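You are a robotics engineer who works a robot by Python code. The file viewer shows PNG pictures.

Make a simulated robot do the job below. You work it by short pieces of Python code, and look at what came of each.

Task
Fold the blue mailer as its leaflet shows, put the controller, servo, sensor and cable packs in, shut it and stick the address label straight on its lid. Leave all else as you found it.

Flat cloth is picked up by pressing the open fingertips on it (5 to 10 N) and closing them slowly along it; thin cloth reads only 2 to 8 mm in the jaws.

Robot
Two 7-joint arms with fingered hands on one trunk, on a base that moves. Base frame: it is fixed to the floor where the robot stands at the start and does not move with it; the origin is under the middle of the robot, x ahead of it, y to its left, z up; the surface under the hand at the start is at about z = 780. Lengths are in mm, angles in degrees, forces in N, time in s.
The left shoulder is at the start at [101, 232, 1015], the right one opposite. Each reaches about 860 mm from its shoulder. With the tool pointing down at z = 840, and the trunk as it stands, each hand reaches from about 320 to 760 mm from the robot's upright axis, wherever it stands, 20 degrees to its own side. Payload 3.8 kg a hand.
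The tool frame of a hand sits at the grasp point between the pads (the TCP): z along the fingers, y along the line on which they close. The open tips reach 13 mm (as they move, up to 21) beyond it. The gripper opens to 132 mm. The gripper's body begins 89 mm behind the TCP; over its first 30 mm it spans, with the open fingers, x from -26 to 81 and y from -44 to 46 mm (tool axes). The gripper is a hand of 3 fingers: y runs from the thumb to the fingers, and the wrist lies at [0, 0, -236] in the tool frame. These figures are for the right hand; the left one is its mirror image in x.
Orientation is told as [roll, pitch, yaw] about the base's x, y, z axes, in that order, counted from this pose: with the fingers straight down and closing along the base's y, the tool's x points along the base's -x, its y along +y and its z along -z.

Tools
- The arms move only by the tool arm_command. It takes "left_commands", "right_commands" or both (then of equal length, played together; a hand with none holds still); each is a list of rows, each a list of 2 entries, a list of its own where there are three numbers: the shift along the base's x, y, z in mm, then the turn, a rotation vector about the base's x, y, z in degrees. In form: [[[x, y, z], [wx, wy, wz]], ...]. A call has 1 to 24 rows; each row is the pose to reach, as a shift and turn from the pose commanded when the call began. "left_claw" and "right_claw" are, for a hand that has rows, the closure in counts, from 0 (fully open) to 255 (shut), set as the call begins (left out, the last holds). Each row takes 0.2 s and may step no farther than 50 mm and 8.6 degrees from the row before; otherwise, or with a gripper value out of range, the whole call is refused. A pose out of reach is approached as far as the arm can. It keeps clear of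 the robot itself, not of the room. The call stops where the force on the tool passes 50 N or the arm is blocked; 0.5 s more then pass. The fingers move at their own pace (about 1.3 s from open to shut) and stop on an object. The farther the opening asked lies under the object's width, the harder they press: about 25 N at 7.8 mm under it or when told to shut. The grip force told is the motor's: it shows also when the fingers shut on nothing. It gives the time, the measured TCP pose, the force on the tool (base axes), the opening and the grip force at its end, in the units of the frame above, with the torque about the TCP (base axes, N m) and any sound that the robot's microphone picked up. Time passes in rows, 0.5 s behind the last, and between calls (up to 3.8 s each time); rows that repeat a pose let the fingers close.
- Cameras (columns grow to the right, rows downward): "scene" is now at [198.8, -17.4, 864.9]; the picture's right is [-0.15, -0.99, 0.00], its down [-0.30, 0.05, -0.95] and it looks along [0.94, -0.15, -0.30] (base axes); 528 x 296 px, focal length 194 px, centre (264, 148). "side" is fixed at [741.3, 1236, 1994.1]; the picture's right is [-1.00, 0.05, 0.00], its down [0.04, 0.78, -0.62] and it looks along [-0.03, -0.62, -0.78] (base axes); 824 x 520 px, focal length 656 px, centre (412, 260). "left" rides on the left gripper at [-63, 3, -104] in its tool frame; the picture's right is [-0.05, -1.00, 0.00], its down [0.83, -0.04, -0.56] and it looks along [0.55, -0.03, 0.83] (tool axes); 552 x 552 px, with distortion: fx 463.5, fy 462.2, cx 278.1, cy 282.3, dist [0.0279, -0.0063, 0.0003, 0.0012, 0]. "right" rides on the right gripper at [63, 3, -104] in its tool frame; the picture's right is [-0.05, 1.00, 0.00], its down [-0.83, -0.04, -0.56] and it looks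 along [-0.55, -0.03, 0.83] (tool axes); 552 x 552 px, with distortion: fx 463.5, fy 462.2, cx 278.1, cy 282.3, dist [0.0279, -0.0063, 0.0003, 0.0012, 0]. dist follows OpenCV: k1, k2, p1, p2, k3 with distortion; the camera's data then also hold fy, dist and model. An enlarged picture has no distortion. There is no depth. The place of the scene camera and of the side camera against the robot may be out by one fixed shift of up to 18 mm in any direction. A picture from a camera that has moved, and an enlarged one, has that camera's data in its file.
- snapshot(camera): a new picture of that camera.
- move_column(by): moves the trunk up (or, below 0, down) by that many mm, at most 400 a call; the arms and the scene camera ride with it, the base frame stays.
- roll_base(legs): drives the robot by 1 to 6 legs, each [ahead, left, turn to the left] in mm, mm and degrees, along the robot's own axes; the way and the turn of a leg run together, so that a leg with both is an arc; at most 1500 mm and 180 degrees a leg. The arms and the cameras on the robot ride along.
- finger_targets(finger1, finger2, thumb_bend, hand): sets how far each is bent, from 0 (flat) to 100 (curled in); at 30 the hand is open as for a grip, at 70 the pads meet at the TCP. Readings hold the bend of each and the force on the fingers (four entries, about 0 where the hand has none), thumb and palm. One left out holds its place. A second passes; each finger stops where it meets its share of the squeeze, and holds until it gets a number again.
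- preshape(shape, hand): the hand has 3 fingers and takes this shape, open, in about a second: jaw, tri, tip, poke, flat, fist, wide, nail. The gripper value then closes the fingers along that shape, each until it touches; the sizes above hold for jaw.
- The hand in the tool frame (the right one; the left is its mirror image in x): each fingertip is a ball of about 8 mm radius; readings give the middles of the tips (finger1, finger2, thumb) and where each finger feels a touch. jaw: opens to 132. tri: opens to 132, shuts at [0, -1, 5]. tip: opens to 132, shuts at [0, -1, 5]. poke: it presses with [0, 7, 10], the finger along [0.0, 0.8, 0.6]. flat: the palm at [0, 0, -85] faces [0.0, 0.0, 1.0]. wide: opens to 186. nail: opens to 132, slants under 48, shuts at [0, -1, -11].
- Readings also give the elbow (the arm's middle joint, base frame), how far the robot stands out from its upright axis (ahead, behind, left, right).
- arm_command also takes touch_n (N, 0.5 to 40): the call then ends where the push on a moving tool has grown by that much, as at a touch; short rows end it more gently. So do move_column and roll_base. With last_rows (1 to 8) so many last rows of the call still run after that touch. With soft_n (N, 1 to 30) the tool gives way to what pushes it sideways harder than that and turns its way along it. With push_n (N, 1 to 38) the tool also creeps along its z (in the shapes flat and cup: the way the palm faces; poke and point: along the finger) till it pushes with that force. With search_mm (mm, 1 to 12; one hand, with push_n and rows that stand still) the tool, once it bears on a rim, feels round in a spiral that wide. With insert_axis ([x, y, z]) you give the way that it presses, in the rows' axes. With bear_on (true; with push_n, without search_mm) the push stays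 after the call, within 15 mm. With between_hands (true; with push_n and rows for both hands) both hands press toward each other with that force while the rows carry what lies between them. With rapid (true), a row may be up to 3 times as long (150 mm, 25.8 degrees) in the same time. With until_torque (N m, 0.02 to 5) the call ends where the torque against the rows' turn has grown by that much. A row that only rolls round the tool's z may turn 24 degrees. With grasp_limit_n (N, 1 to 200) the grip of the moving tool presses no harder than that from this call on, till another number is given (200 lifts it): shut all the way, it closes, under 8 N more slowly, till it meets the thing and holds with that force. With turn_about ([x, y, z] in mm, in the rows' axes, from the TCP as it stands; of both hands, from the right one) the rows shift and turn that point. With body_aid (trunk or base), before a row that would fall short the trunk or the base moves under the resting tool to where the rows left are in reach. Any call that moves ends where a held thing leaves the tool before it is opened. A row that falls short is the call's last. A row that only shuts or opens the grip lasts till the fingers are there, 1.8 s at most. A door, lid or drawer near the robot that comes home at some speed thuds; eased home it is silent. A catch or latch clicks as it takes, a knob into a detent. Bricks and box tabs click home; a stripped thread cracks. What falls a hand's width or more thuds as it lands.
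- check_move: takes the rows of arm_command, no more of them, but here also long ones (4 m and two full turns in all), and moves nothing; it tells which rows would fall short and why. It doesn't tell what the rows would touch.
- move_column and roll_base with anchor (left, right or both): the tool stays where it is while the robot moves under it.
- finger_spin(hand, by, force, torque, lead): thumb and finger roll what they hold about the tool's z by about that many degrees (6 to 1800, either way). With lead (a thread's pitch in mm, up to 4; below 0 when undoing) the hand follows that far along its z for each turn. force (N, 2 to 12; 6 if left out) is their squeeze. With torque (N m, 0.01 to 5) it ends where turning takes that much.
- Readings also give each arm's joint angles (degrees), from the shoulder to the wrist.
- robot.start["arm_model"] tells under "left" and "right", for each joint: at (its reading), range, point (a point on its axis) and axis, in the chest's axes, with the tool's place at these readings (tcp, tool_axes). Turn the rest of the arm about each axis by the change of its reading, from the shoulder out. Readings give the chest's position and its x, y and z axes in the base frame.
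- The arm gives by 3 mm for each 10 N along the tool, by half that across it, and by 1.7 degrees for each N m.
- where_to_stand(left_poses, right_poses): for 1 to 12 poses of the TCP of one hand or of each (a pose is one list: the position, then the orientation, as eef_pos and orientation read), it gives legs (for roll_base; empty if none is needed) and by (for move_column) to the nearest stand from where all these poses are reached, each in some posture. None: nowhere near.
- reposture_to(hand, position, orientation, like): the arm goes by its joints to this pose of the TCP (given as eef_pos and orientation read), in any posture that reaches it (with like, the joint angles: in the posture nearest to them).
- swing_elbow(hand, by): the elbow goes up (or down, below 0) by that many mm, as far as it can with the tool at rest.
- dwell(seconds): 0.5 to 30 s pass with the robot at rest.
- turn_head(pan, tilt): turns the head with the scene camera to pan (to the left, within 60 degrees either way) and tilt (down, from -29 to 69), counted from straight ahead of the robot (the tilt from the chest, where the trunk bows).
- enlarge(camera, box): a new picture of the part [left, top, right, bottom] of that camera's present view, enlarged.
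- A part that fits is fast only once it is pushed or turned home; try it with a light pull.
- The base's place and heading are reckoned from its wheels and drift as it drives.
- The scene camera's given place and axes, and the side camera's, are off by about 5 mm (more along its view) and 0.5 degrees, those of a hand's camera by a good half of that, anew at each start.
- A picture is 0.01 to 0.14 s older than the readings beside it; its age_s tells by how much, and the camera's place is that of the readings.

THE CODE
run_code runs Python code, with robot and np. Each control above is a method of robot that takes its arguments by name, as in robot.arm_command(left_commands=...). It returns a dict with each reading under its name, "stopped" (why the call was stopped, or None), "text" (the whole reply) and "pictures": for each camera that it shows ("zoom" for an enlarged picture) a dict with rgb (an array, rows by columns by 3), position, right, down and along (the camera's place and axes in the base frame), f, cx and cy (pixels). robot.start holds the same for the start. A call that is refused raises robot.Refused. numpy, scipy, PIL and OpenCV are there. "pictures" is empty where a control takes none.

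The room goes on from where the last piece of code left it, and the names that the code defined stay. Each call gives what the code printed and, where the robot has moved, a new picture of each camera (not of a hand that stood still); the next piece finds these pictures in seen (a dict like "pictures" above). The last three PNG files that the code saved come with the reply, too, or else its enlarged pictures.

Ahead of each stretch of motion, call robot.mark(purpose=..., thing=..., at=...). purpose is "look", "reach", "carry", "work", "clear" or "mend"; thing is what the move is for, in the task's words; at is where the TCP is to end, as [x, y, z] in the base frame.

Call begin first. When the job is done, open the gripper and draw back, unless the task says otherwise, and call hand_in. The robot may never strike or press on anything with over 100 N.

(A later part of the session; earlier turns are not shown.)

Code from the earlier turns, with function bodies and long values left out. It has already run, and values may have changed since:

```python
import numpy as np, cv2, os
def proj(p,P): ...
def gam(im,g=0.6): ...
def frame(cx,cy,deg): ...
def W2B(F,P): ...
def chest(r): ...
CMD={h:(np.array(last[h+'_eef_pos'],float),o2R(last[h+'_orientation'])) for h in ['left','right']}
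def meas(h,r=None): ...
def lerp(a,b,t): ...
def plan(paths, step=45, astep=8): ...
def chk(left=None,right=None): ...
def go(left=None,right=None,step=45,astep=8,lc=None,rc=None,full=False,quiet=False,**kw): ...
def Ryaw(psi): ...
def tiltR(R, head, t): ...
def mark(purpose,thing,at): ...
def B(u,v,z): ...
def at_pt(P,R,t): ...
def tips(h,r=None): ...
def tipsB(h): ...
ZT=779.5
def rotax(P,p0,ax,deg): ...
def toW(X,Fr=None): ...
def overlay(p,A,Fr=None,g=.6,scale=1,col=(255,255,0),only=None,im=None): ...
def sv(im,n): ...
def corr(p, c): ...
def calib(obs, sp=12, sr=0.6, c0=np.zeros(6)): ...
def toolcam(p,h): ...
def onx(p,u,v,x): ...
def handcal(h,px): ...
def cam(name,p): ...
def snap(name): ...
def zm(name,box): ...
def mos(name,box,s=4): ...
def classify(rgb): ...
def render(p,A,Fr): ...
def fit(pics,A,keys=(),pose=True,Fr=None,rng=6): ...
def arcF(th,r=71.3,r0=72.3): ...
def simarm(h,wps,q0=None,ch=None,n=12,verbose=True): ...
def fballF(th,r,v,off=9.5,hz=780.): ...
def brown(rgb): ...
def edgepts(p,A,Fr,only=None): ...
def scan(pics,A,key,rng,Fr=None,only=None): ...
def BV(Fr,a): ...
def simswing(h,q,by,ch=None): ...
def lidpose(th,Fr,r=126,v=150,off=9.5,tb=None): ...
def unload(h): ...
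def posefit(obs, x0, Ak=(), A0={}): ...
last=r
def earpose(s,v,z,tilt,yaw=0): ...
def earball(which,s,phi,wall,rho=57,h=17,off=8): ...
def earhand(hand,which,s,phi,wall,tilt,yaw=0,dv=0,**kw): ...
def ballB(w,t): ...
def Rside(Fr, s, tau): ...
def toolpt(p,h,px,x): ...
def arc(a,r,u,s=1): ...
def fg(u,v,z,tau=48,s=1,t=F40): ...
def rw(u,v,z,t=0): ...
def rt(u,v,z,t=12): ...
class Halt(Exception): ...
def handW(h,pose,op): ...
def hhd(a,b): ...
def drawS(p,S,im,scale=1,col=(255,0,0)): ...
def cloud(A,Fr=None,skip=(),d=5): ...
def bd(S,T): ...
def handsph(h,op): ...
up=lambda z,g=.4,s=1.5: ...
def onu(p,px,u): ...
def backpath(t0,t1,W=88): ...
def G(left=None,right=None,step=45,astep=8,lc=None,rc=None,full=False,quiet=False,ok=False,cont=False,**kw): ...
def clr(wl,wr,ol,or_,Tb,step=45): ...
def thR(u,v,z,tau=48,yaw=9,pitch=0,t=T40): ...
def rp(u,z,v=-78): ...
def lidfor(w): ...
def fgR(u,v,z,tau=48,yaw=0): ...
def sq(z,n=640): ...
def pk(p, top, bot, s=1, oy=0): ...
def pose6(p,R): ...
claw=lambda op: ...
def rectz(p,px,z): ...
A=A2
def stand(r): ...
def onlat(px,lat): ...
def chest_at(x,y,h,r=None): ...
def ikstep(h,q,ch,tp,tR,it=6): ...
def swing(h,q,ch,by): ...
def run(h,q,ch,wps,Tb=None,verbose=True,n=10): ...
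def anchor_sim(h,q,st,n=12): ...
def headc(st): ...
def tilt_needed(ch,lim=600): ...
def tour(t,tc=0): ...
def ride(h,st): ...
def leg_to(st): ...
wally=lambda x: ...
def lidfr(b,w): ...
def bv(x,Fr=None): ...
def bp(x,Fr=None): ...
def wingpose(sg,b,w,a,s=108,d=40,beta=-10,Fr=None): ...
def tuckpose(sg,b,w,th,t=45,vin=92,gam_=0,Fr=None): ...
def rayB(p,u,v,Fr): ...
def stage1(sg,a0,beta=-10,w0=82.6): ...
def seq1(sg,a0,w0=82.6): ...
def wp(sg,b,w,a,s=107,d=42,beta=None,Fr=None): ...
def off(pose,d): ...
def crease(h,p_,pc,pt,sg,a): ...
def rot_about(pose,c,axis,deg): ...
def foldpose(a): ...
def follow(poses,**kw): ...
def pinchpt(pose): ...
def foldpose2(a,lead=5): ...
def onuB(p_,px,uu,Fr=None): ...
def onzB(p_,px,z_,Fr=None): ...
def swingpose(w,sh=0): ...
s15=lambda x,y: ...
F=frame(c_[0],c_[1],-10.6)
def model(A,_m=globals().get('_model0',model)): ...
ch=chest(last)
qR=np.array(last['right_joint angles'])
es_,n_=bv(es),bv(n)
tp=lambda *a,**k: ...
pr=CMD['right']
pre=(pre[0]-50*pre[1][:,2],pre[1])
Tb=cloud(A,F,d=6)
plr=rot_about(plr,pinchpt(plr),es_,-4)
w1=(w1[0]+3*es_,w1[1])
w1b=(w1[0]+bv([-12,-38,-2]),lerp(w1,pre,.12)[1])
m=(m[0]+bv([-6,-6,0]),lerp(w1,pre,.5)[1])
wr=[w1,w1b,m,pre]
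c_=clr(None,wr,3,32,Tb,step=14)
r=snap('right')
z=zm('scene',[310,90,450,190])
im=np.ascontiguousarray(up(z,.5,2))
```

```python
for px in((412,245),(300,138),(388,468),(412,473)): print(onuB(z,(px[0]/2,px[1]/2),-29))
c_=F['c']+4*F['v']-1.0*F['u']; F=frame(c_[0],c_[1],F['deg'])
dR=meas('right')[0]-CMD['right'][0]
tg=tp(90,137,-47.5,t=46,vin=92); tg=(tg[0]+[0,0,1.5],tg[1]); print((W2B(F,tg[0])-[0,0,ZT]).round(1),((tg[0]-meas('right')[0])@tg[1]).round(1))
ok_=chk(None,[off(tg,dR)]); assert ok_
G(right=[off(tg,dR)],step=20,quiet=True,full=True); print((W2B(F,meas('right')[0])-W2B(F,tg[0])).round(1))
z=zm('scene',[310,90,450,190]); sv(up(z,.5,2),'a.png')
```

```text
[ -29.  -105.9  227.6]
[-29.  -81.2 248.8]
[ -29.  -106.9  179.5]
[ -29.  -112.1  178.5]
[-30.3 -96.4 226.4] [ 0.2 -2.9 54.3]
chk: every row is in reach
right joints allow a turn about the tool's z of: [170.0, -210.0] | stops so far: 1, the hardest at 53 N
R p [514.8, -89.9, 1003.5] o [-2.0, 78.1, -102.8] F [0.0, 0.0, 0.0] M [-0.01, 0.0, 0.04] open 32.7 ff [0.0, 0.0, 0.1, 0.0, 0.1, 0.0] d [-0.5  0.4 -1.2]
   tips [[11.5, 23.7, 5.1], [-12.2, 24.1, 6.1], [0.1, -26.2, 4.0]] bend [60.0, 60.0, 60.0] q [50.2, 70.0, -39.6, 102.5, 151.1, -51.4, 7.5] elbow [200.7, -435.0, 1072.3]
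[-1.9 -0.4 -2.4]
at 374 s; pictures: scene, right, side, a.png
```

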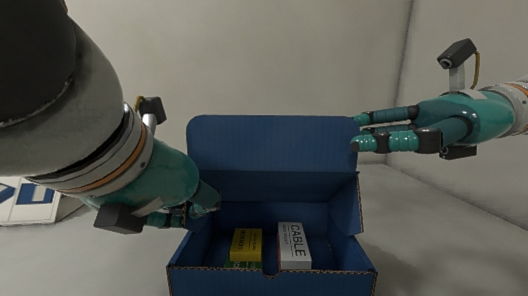

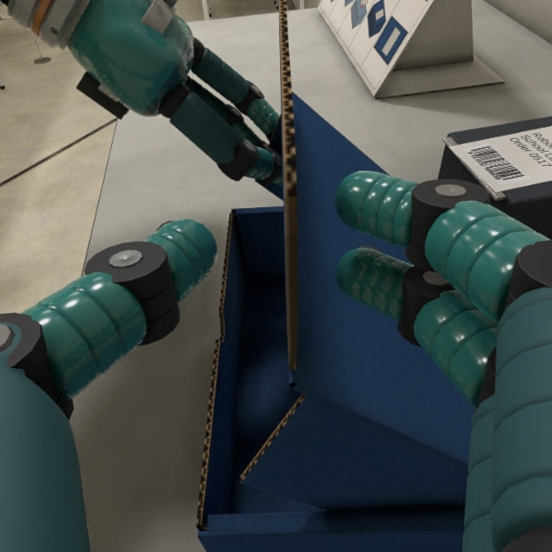

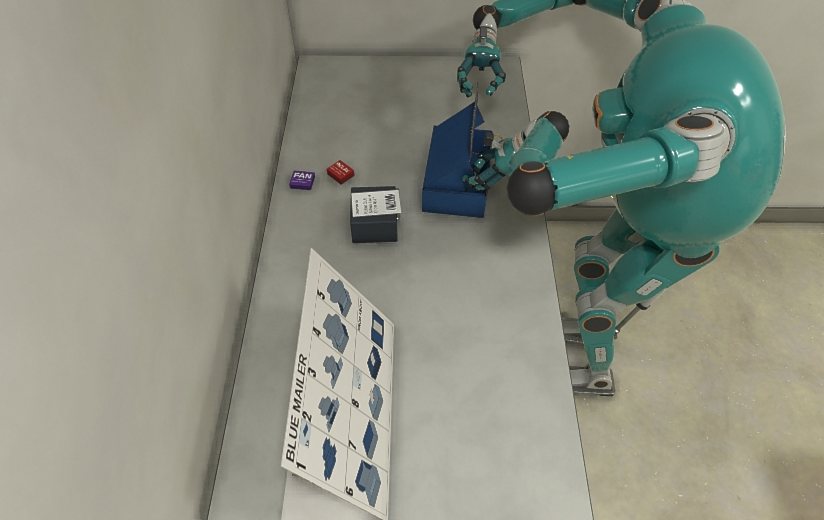

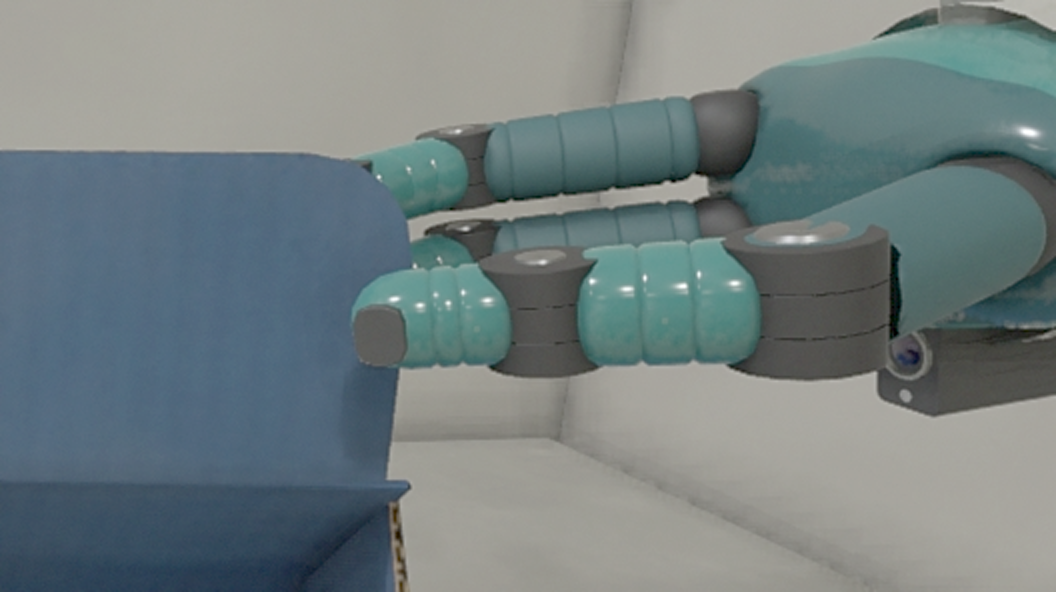

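```python
pr=(CMD['right'][0]+3.2*CMD['right'][1][:,1],CMD['right'][1])
G(right=[pr]*5,rc=255,grasp_limit_n=18,cont=True,full=True)
print([(W2B(F,t_)-[0,0,ZT]).round(1) for t_ in tips('right')])
H,es,n=lidfr(90,137); es_,n_=bv(es),bv(n)
pl=CMD['left']; ch=chest(last); qL=np.array(last['left_joint angles'])
w1=(pl[0]+42*es_+6*n_+2*F['v'],rot_about(pl,pl[0],F['v'],6)[1])
for psi in(-10.6+13,):
    Rb_=tiltR(Ryaw(psi),-10.6,8)
    bs=(B(97,5,ZT+66),Rb_)
    wl=[w1,(w1[0]+bv([-5,65,0]),lerp(w1,bs,.15)[1]),(B(20,200,ZT+170),lerp(w1,bs,.7)[1]),(B(115,110,ZT+165),Rb_),(B(118,10,ZT+130),Rb_),(B(106,5,ZT+66),Rb_),bs]
    run('left',qL,ch,wl); A.update(lid=47,tuck=-47); Tb=cloud(A,F,d=6); clr(wl,None,32,3,Tb,step=20); chk(wl)
    print([(W2B(F,bs[0]+bs[1]@t_)-[0,0,ZT]).round(1) for t_ in([-12,24,5],[12,24,5],[0,-25,4])])
```

```text
right joints allow a turn about the tool's z of: [170.0, -210.0] | stops so far: 1, the hardest at 53 N
L p [551.7, 112.2, 903.6] o [-5.7, -43.6, -3.1] F [-0.7, 0.5, 0.3] M [0.09, 0.0, -0.02] open 0.2 ff [4.0, 7.3, 0.0, 0.0, 11.0, 0.0] d [ 0.1 -1.9  0.5]
   tips [[-11.9, 6.6, 4.9], [12.0, 7.2, 3.9], [-0.1, -9.8, 4.3]] bend [71.0, 70.0, 69.0] q [96.0, 50.8, -92.5, 134.8, -146.6, 88.7, 27.9] elbow [494.6, 412.6, 1162.2]
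R p [517.9, -91.3, 1003.8] o [-2.3, 78.1, -103.0] F [1.0, -0.5, 0.2] M [-0.04, 0.01, -0.01] open 0.1 ff [0.8, 0.9, 0.0, 0.0, 1.1, 0.1] d [-0.5 -0.4 -0.9]
   tips [[12.3, 8.2, 6.0], [-12.7, 7.8, 5.4], [0.2, -10.0, 3.6]] bend [70.0, 70.0, 69.0] q [49.7, 69.0, -38.0, 101.8, 149.5, -52.2, 8.8] elbow [200.3, -431.1, 1066.1]
[array([-20.6, -89.3, 235. ]), array([-21.2, -95. , 210.7]), array([-38.9, -94. , 223.8])]
[518. 122. 927.] wall 937 err 0.0 forearm 999 q [  99.   53.  -88.  140. -134.   90.   28.] el [ 491.  418. 1186.]
[525. 187. 927.] wall 950 err 0.0 forearm 999 q [  98.   69.  -87.  143. -127.   80.   18.] el [ 454.  495. 1207.]
[621. 192. 950.] wall 986 err 0.0 forearm 999 q [104.  64. -83. 102. -86.  79. -19.] el [ 469.  462. 1224.]
[698.  86. 944.] wall 796 err 0.0 forearm 999 q [107.  28. -83.  41. -76.  94. -42.] el [ 499.  270. 1189.]
[682. -13. 910.] wall 674 err 12.3 forearm 999 q [ 113.    3. -138.   13.  -21.   86.  -52.] el [ 454.  151. 1160.]
[669. -15. 846.] wall 671 err 15.5 forearm 999 q [ 108.    0. -147.   13.  -14.   82.  -53.] el [ 449.  148. 1128.]
[661. -14. 846.] wall 669 err 7.7 forearm 999 q [ 108.   -0. -146.   12.  -15.   83.  -52.] el [ 447.  147. 1126.]
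[(148, 12, -2), (148, 14, -2), (150, 21, -2), (164, 15, -2), (180, 18, -2), (195, 28, -2), (210, 38, -2), (210, 29, -2), (212, 21, -2), (215, 25, -2), (219, 40, -2), (227, 56, -2), (218, 53, -2), (210, 52, -2), (204, 52, -2), (199, 56, -2), (197, 62, -2), (196, 66, -2), (196, 70, -2), (186, 63, -2), (175, 59, -2), (161, 55, -2), (148, 51, -2), (135, 47, -2), (123, 43, -2), (121, 29, -2), (120, 15, -2), (118, 5, -2), (118, -1, -2), (112, -10, -2)]
chk: left hand would fall short: row 5, 6, 7 (row 5: the arm is stretched; short by 33.0 mm and 0.0 degrees; the last pose is in reach with the trunk moved by -150.0 mm; with body_aid the robot looks for a place from which the rows are in reach)
[array([102.5,  31.1,  60.2]), array([79.4, 25.7, 63.4]), array([102. , -19.4,  61.3])]
at 375 s; pictures: scene, right, side
```

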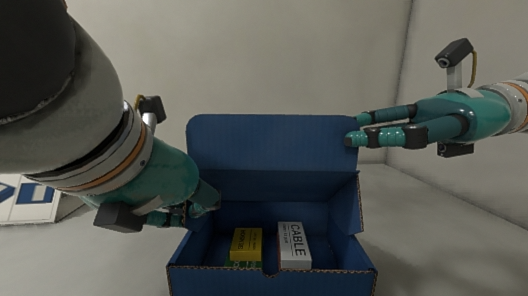

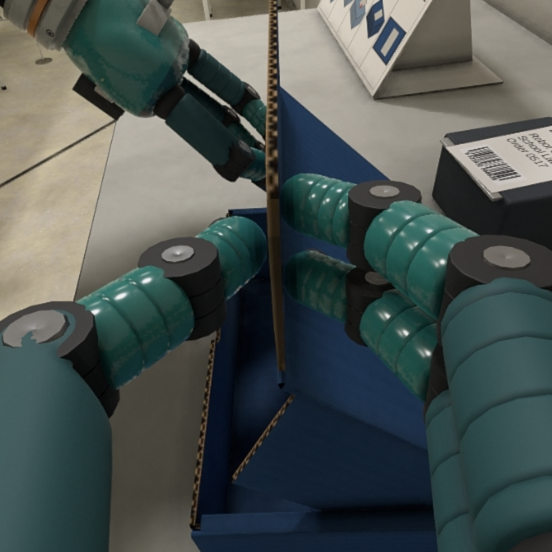

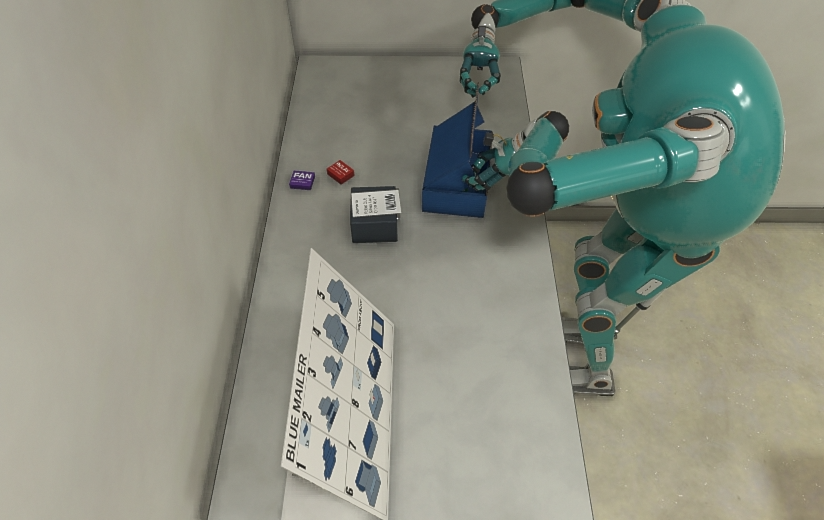

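```python
AX=-F['v']; MR=meas('right'); CT=B(-29.3,0,ZT+179.3); HL=B(77,0,ZT+77)
def tuckfold(th,w=137,lead=0):
    p=rot_about(MR,CT,AX,th+47); p=rot_about(p,pinchpt(p),AX,lead); return rot_about(p,HL,AX,w-137)
Rb_=tiltR(Ryaw(-10.6),79.4,25)
bs=(B(104,-8,ZT+64),Rb_)
wl0=[w1,(w1[0]+bv([2,70,0]),lerp(w1,bs,.2)[1])]
wl=[(B(30,195,ZT+165),lerp(w1,bs,.7)[1]),(B(108,110,ZT+160),Rb_),(B(120,20,ZT+115),Rb_),(B(116,-8,ZT+64),Rb_)]
wr=[tuckfold(-17,137,5),tuckfold(13,137,7),tuckfold(43,139,7),tuckfold(70,142,7)]
run('left',qL,ch,wl0+wl+[bs]); clr(wl0+wl+[bs],None,32,3,Tb,step=20); chk(wl0+wl+[bs])
run('right',np.array(last['right_joint angles']),ch,wr); chk(None,wr)
print([(W2B(F,bs[0]+bs[1]@t_)-[0,0,ZT]).round(1) for t_ in([-12,24,5],[12,24,5],[0,-25,4])])
for th,w_,p in((43,139,wr[2]),(70,142,wr[3])): print(bd(handW('right',p,3),cloud(dict(A,lid=w_-90,tuck=th),F,skip=('tuck',),d=4)))
mark('clear','left lid wing',wl0[0][0])
G(left=[pl]*2,lc=claw(30),quiet=True,cont=True)
G(left=[w1],step=22,full=True,cont=True)
```

```text
[518. 122. 927.] wall 937 err 0.0 forearm 999 q [  99.   53.  -88.  140. -134.   90.   28.] el [ 491.  418. 1186.]
[533. 191. 927.] wall 954 err 0.0 forearm 999 q [  96.   75.  -87.  142. -127.   70.   12.] el [ 434.  523. 1211.]
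[630. 186. 944.] wall 1036 err 0.0 forearm 999 q [ 98.  74. -83. 106. -81.  57. -37.] el [ 439.  515. 1217.]
[691.  88. 940.] wall 920 err 0.0 forearm 999 q [ 99.  49. -79.  68. -64.  69. -55.] el [ 497.  395. 1179.]
[686.  -3. 894.] wall 839 err 0.0 forearm 999 q [ 99.  33. -81.  56. -67.  65. -53.] el [ 504.  313. 1151.]
[677. -30. 844.] wall 810 err 0.0 forearm 999 q [ 95.  27. -82.  51. -68.  61. -54.] el [ 499.  284. 1122.]
[665. -28. 844.] wall 811 err 0.0 forearm 999 q [ 95.  29. -83.  56. -69.  60. -51.] el [ 500.  297. 1125.]
[(148, 12, -2), (148, 14, -2), (150, 21, -2), (166, 14, -2), (183, 17, -2), (200, 28, -2), (217, 40, -2), (218, 33, -2), (220, 29, -2), (223, 34, -2), (228, 46, -2), (235, 59, -2), (225, 55, -2), (216, 52, -2), (209, 54, -2), (203, 58, -2), (198, 55, -2), (195, 56, -2), (186, 49, -2), (177, 45, -2), (168, 41, -2), (160, 36, -2), (152, 32, -2), (145, 29, -2), (144, 20, -2), (145, 16, -2), (146, 13, -2), (138, 1, -2)]
chk: every row is in reach
[496. -87. 998.] wall 66 err 0.0 forearm 999 q [ 36.  68. -26. 112. 142. -44. -21.] el [ 154. -436. 1034.]
[479. -84. 982.] wall 67 err 0.0 forearm 999 q [ 24.  59. -16. 115. 134. -43. -51.] el [ 116. -415.  979.]
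[470. -82. 954.] wall 88 err 0.0 forearm 999 q [ 17.  45. -10. 112. 129. -51. -87.] el [  89. -365.  916.]
[472. -83. 926.] wall 137 err 0.0 forearm 999 q [  16.   33.   -5.  102.  127.  -64. -122.] el [  93. -316.  877.]
chk: every row is in reach
[array([116. ,  11.6,  49.3]), array([92. , 11.6, 49.3]), array([104. , -32.3,  70.9])]
22.289726662239083
0.20087666199175125
left joints allow a turn about the tool's z of: [250.0, -180.0] | stops so far: 1, the hardest at 53 N
L p [552.1, 112.1, 903.3] o [-5.9, -43.6, -3.0] F [0.0, 0.7, 0.4] M [-0.01, 0.0, 0.0] open 29.9 ff [0.0, 0.1, 0.0, 0.0, 0.0, 0.1] d [ 0.5 -2.   0.2]
left joints allow a turn about the tool's z of: [250.0, -170.0] | stops so far: 1, the hardest at 53 N
L p [519.3, 119.4, 925.2] o [-4.5, -38.0, -4.1] F [0.2, 0.0, 0.2] M [0.02, 0.02, 0.0] open 29.8 ff [0.0, 0.0, 0.0, 0.0, 0.0, 0.0] d [ 1.6 -3.1 -2.2]
   tips [[-10.9, 22.9, 5.6], [11.9, 22.5, 5.3], [-0.2, -24.2, 4.6]] bend [61.0, 61.0, 61.0] q [99.8, 52.5, -88.3, 139.9, -134.7, 90.4, 28.3] elbow [491.9, 414.0, 1185.1]
R p [519.8, -89.3, 1003.5] o [-2.5, 78.3, -103.1] F [0.4, 0.1, -0.4] M [0.02, 0.04, -0.07] open 0.2 ff [8.6, 7.6, 0.0, 0.0, 16.1, 0.0] d [ 1.4  1.6 -1.2]
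   tips [[12.3, 6.7, 5.1], [-12.2, 5.8, 5.4], [0.0, -8.1, 3.0]] bend [71.0, 71.0, 70.0] q [49.8, 69.0, -37.9, 102.0, 149.5, -52.1, 9.0] elbow [199.4, -432.7, 1063.9]
at 377 s; pictures: scene, left, side
```

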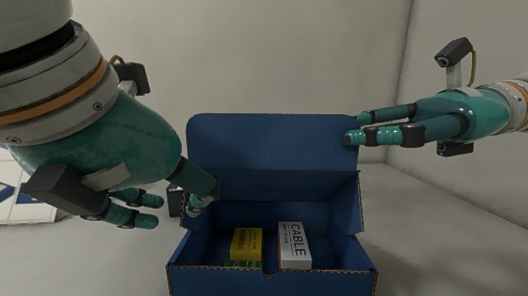

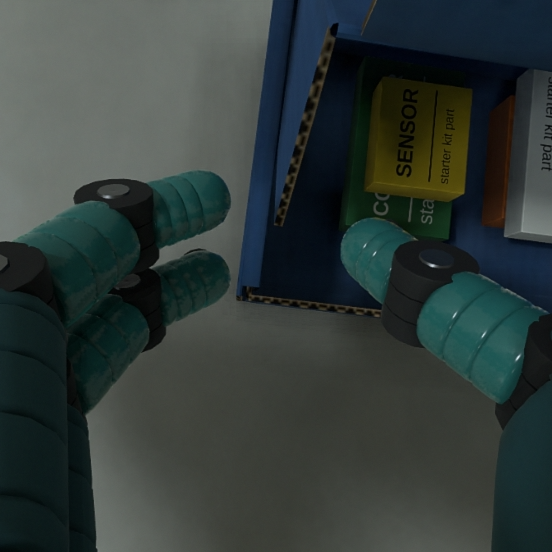

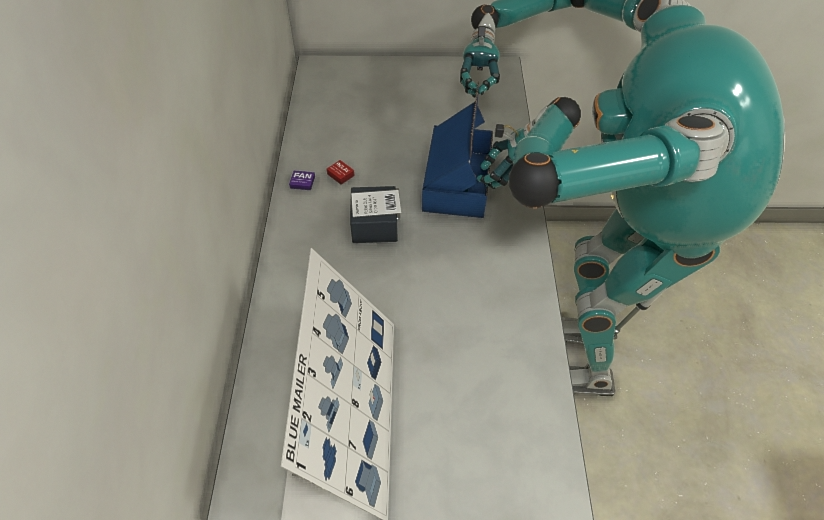

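```python
mark('reach','back of the mailer',bs[0])
G(left=wl0[1:],step=36,quiet=True,cont=True)
MR=meas('right'); dR=MR[0]-CMD['right'][0]
def path(f,a,b,n): return [f(a+(b-a)*(i+1)/n) for i in range(n)]
def resample(h,wps,n):
    sq=plan({h:wps},6,2)[h]; return [sq[int(round((i+1)*len(sq)/n))-1] for i in range(n)]
ths=np.linspace(-47,43,14)[1:]
wr=[off(tuckfold(th,137+2*max(0,(th-13)/30),min(7,1.2*(i+1))),dR) for i,th in enumerate(ths)]
wl_=resample('left',wl,len(wr))
c_=clr(wl_,wr,30,3,cloud(A,F,skip=('tuck',),d=6))
mark('work','tuck flap',tuckfold(70,142,7)[0])
G(left=wl_,right=wr,step=48,astep=8.4,cont=True,full=True)
sv(gam(mos('scene',[150,90,460,296],3)['rgb'],.5),'a.png')
```

```text
left joints allow a turn about the tool's z of: [220.0, -200.0] | stops so far: 1, the hardest at 53 N
L p [534.5, 188.9, 925.3] o [-8.5, -30.3, -4.5] F [-0.3, -0.3, 0.0] M [0.05, -0.01, 0.02] open 29.8 ff [0.0, 0.0, 0.1, 0.0, 0.1, 0.0] d [ 1.9 -2.  -2.1]
[(217, 35, 26), (219, 30, 26), (221, 30, 26), (224, 35, 26), (228, 43, 26), (234, 52, 26), (233, 54, 26), (233, 56, 26), (228, 53, 26), (224, 52, 26), (218, 58, 26), (217, 55, 26), (211, 51, 26), (198, 43, 25), (189, 36, 25), (183, 29, 25), (181, 18, 26), (175, 13, 22)]
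left joints allow a turn about the tool's z of: [120.0, -240.0] | right joints allow a turn about the tool's z of: [280.0, -100.0] | stops so far: 1, the hardest at 53 N
L p [678.8, -31.6, 842.4] o [-24.8, -0.1, -10.6] F [-0.2, -0.5, 0.5] M [-0.04, 0.03, -0.04] open 29.8 ff [0.1, 0.1, 0.0, 0.1, 0.0, 0.1] d [ 2.  -1.7 -1.1]
   tips [[-10.9, 22.9, 5.6], [11.9, 22.5, 5.3], [-0.2, -24.2, 4.6]] bend [61.0, 61.0, 61.0] q [94.8, 26.2, -80.7, 49.7, -69.8, 62.4, -54.5] elbow [497.9, 279.4, 1117.5]
R p [469.3, -81.0, 955.5] o [91.9, -8.1, -22.5] F [0.2, -1.0, 0.0] M [0.09, 0.15, 0.05] open 0.2 ff [12.3, 5.5, 0.1, 0.0, 17.2, 0.0] d [-0.9  0.9  0.9]
   tips [[12.5, 8.8, 6.1], [-12.5, 4.2, 4.8], [0.0, -8.1, 3.0]] bend [70.0, 71.0, 70.0] q [16.1, 40.3, -5.6, 111.7, 123.8, -55.5, -83.1] elbow [87.5, -345.8, 900.3]
at 381 s; pictures: scene, right, left, side, a.png
```

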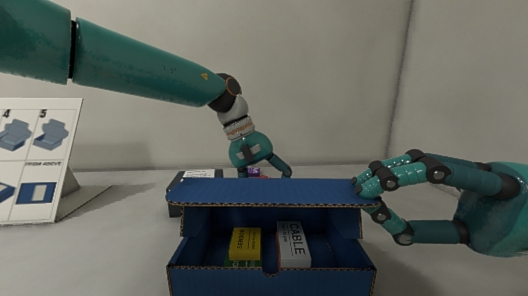

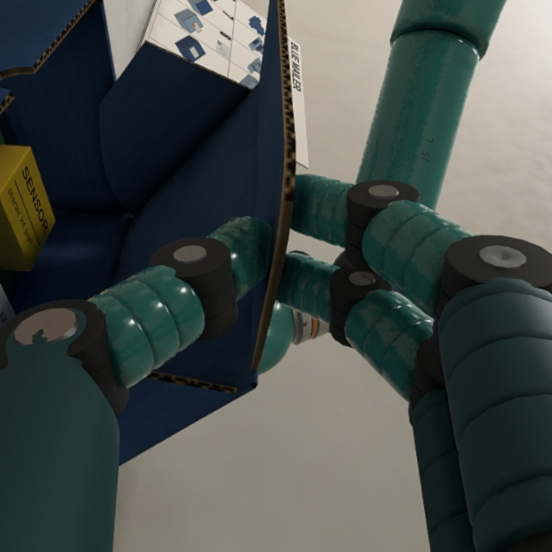

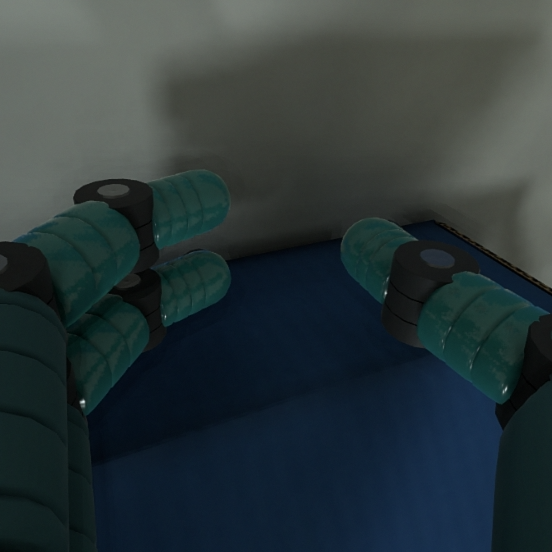

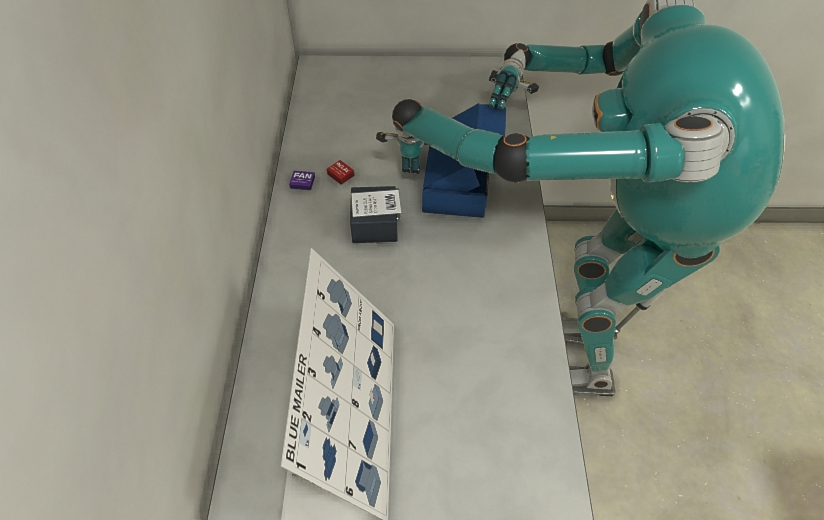

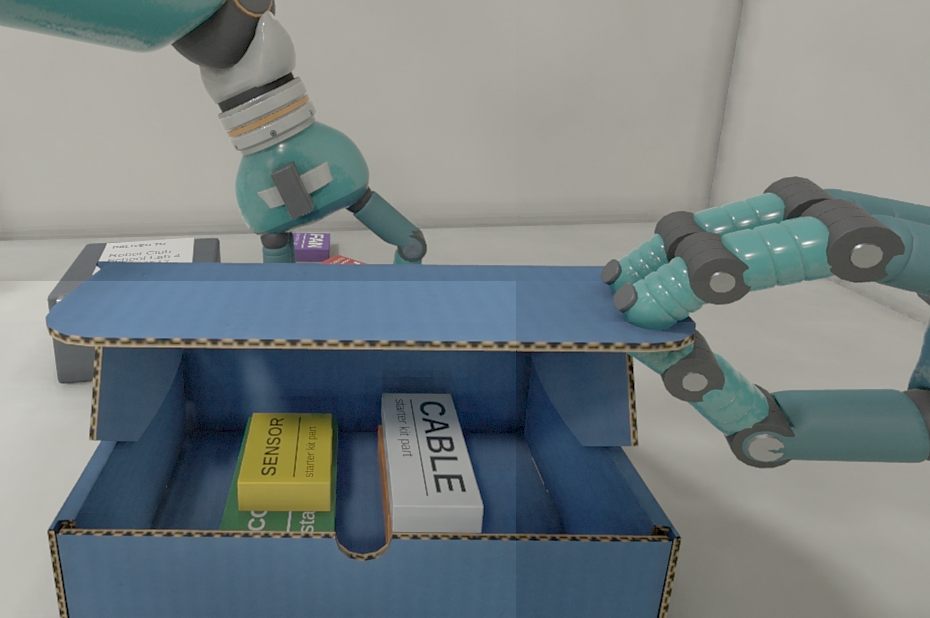

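```python
dR=meas('right')[0]-CMD['right'][0]
wr=[off(tuckfold(th,w_,ld),dR) for th,w_,ld in((49,139.5,8),(55,140,9),(61,141,9),(66,141.5,9),(70,142,9))]
G(right=wr,astep=8.4,cont=True,full=True,quiet=True)
l=snap('left'); r=snap('right'); sc=mos('scene',[150,140,460,296],3); sd=zm('side',[390,70,540,240])
sv(gam(sc['rgb'],.5),'a.png'); sv(np.hstack([up(l,.45,1.3),up(r,.45,1.3)]),'b.png'); sv(up(sd,.6,1.5),'c.png')
print('back bottom',onzB(l,(437,220),0),onzB(l,(232,258),0))
```

```text
right joints allow a turn about the tool's z of: [320.0, -60.0] | stops so far: 1, the hardest at 53 N
R p [472.8, -82.4, 924.1] o [99.9, -39.3, -25.7] F [-0.3, 0.5, 0.7] M [0.09, 0.18, 0.07] open 0.2 ff [14.2, 4.4, 0.0, 0.1, 18.5, 0.0] d [ 0.4  0.5 -0.5]
   tips [[12.7, 8.7, 6.6], [-12.5, 4.2, 4.8], [-0.4, -8.1, 3.2]] bend [69.0, 72.0, 69.0] q [16.7, 28.9, -1.5, 101.2, 123.0, -68.2, -121.7] elbow [99.8, -294.3, 866.7]
back bottom [  79.3 -126.2    0. ] [ 79.8 -17.8   0. ]
at 383 s; pictures: scene, right, side, a.png, b.png, c.png
```

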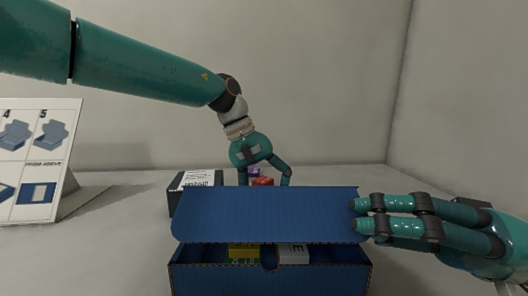

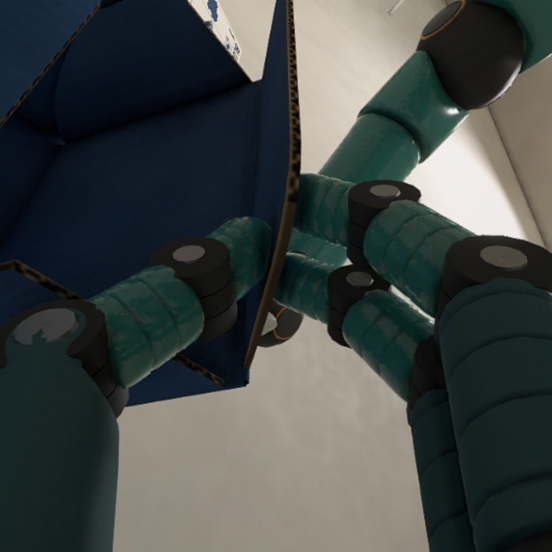

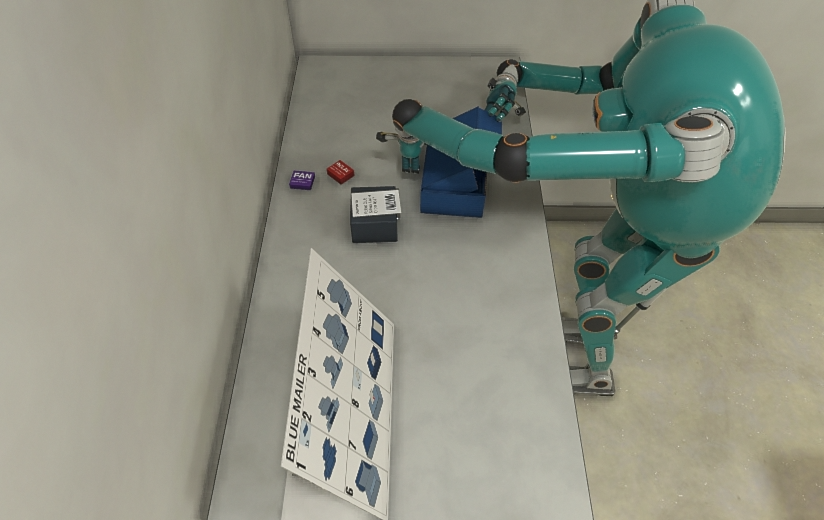

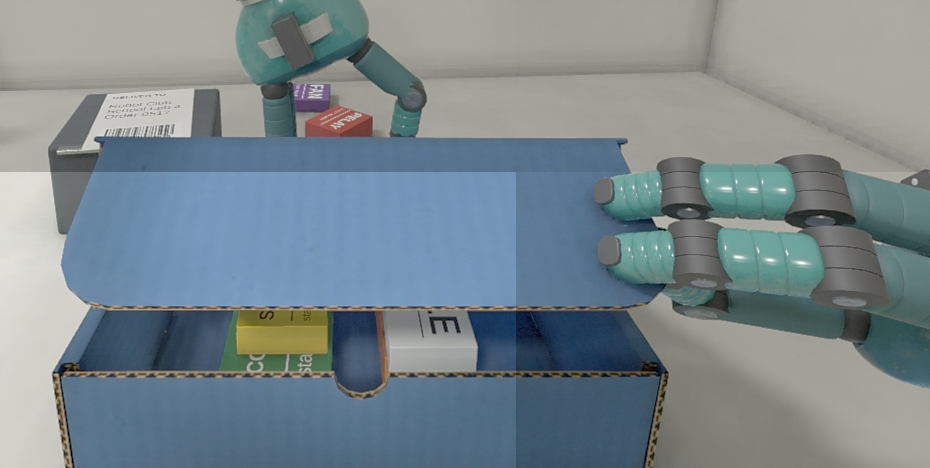

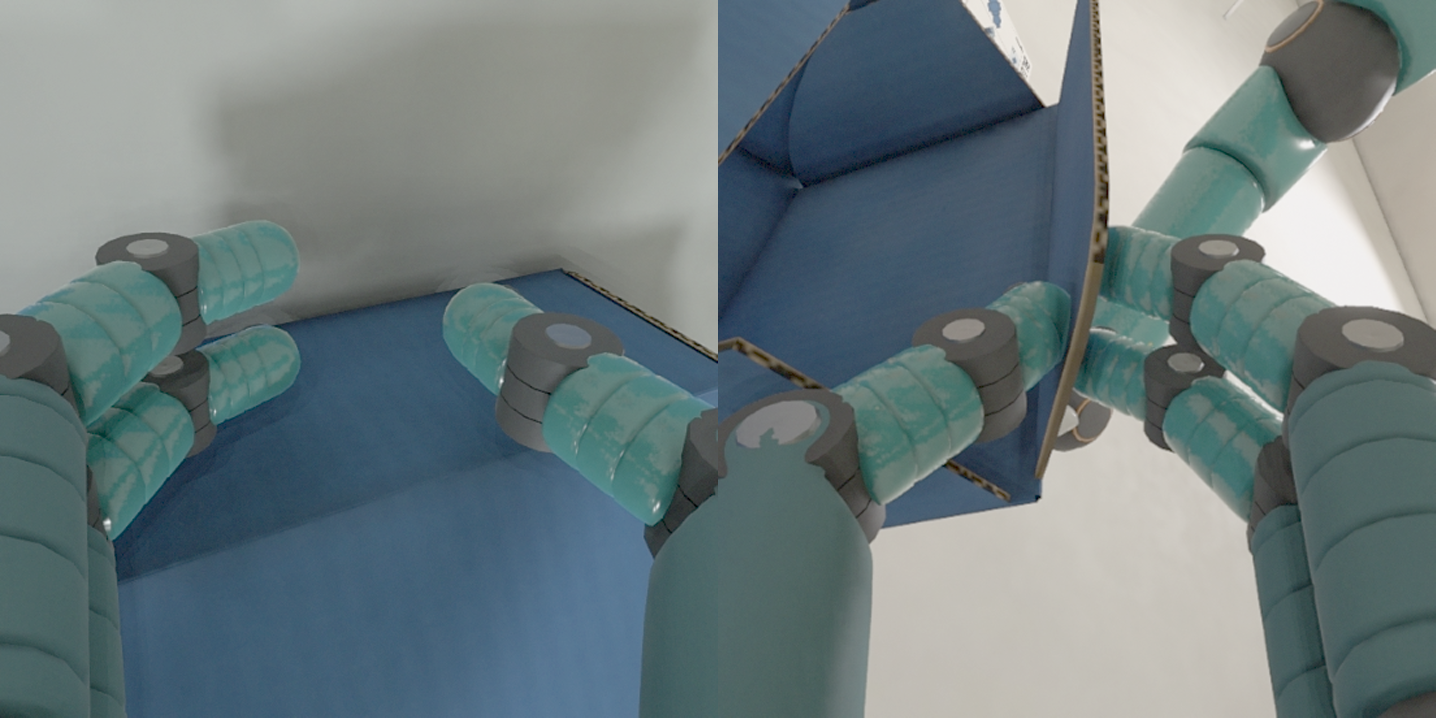

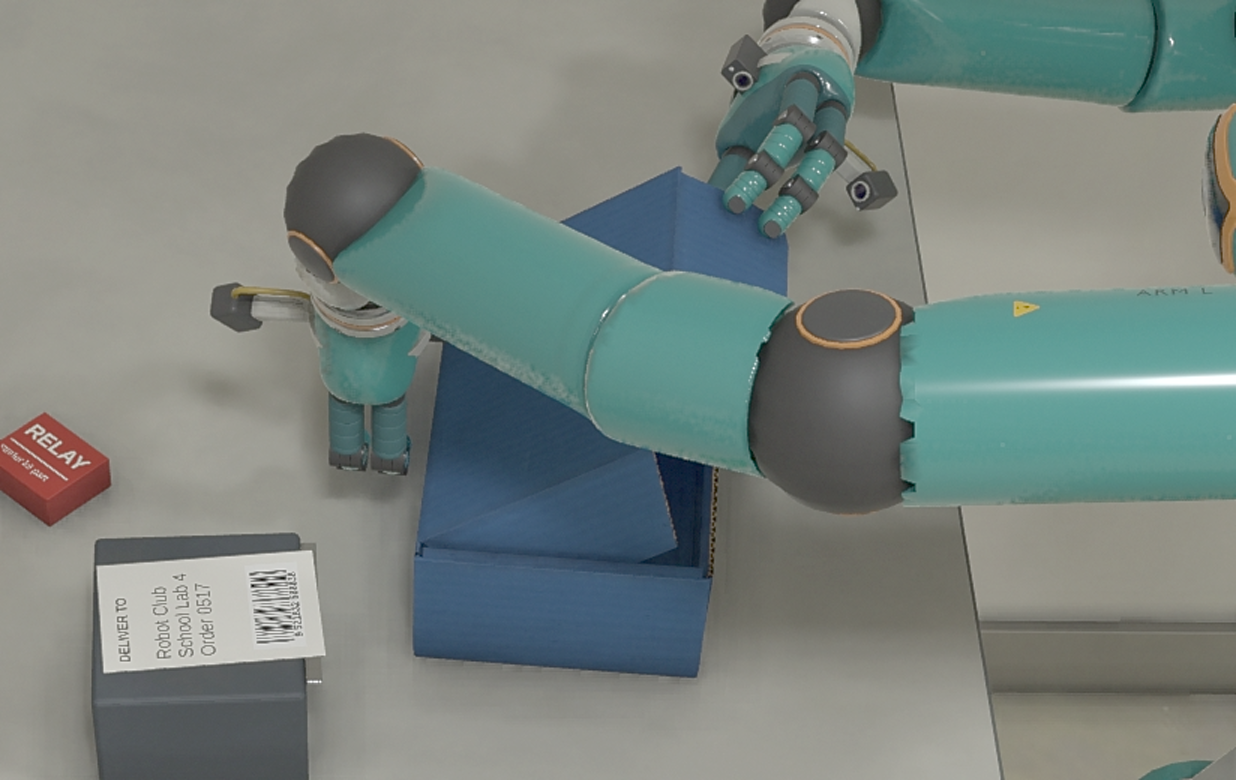

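```python
dR=meas('right')[0]-CMD['right'][0]; dL=meas('left')[0]-CMD['left'][0]
wr=[off(tuckfold(th,142,ld),dR) for th,ld in((64,7),(58,5),(51,4),(45,2),(38,1))]
print('L tips',[(W2B(F,t_)-[0,0,ZT]).round(1) for t_ in tips('left')])
bs=(B(109,-10,ZT+64),Rb_); pl=CMD['left']
wl_=[lerp(pl,off(bs,dL),(i+1)/5) for i in range(5)]
G(left=wl_,right=wr,astep=8.4,cont=True,full=True)
print('torque about crease',np.array(last['right_moment'])@F['v'])
```

```text
L tips [array([129.4,   8.9,  48.3]), array([106.6,   8.7,  48.7]), array([118.7, -33.4,  69. ])]
left joints allow a turn about the tool's z of: [120.0, -250.0] | right joints allow a turn about the tool's z of: [280.0, -110.0] | stops so far: 1, the hardest at 53 N
L p [669.0, -30.5, 842.8] o [-24.8, -0.1, -10.5] F [0.2, 0.7, 0.4] M [0.04, 0.04, -0.01] open 29.8 ff [0.1, 0.0, 0.1, 0.0, 0.1, 0.1] d [ 1.6 -1.9 -1.7]
   tips [[-10.9, 22.9, 5.6], [11.9, 22.5, 5.3], [-0.2, -24.2, 4.6]] bend [61.0, 61.0, 61.0] q [95.7, 28.3, -82.8, 54.3, -69.0, 60.5, -51.9] elbow [499.9, 286.6, 1123.1]
R p [464.7, -81.8, 951.2] o [89.9, -0.3, -22.6] F [0.8, 0.1, 0.4] M [0.01, 0.02, -0.05] open 0.2 ff [9.3, 6.6, 0.0, 0.0, 16.1, 0.0] d [ 0.1 -0.6  1.1]
   tips [[12.1, 6.8, 5.0], [-12.0, 5.3, 4.7], [-0.6, -7.8, 3.1]] bend [70.0, 71.0, 70.0] q [15.4, 42.7, -6.7, 113.5, 123.3, -53.4, -74.4] elbow [85.4, -355.8, 909.4]
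torque about crease 0.021498220489118286
at 384 s; pictures: scene, right, left, side
```

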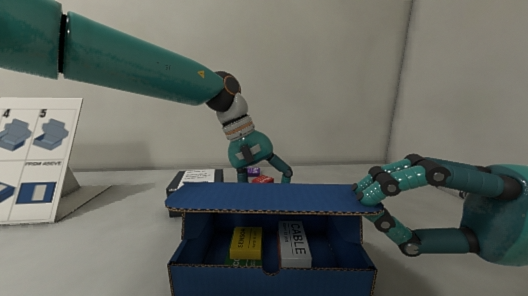

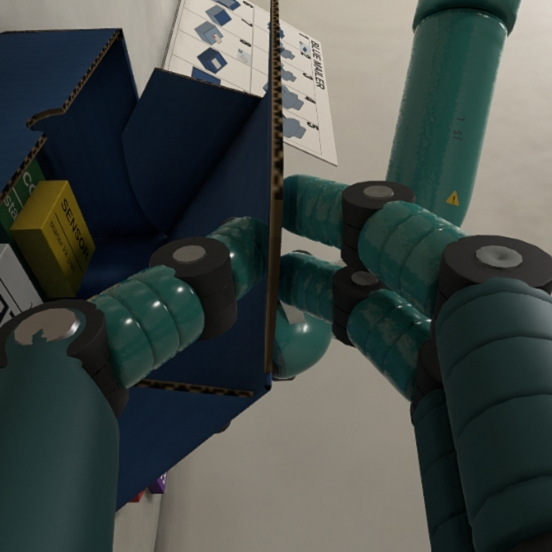

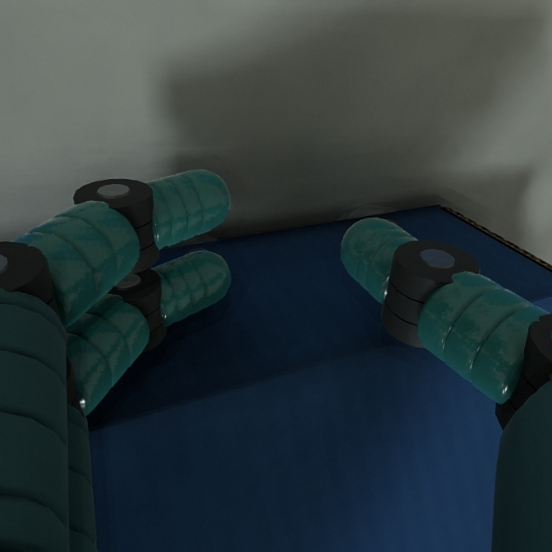

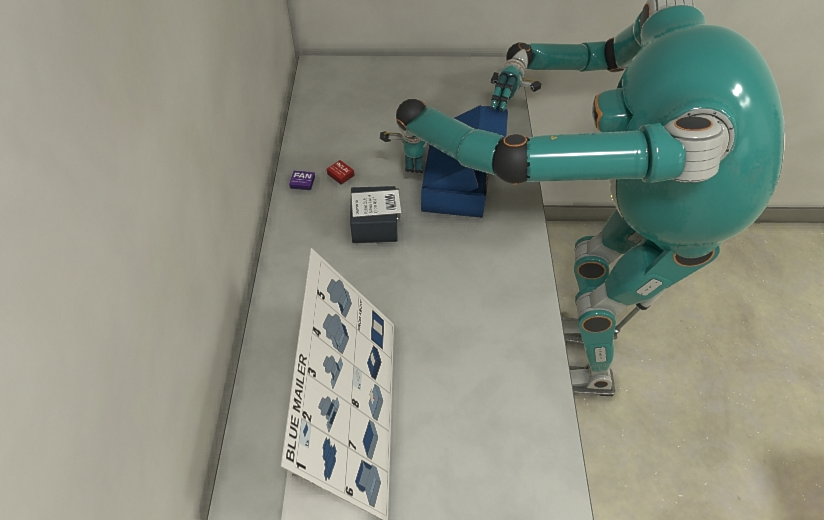

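```python
pr=CMD['right']; zt=pr[1][:,2]
mark('clear','tuck flap',pr[0]-42*zt)
G(right=[pr,(pr[0]+[0,0,3],pr[1]),(pr[0]+[0,0,5],pr[1]),(pr[0]-42*zt+[0,0,10],pr[1])],rc=claw(34),step=[10,10,10,16],cont=True,full=True,quiet=True)
r=snap('right'); sc=mos('scene',[150,140,460,296],3); sd=zm('side',[390,70,540,240]); l=snap('left')
sv(gam(sc['rgb'],.5),'a.png'); sv(np.hstack([up(l,.45,1.3),up(r,.45,1.3)]),'b.png'); sv(up(sd,.6,1.5),'c.png')
```

```text
right joints allow a turn about the tool's z of: [270.0, -110.0] | stops so far: 1, the hardest at 53 N
R p [450.1, -122.2, 960.1] o [90.0, -0.4, -22.5] F [-0.1, -0.4, -0.6] M [0.0, -0.05, -0.01] open 33.2 ff [0.0, 0.1, 0.1, 0.1, 0.1, 0.0] d [ 1.5 -2.1  0.1]
   tips [[12.2, 24.6, 4.7], [-12.3, 24.4, 5.0], [-0.5, -24.7, 5.4]] bend [60.0, 60.0, 60.0] q [11.8, 45.6, -0.6, 112.6, 128.7, -58.5, -76.7] elbow [63.8, -370.3, 919.6]
at 387 s; pictures: scene, right, side, a.png, b.png, c.png
```

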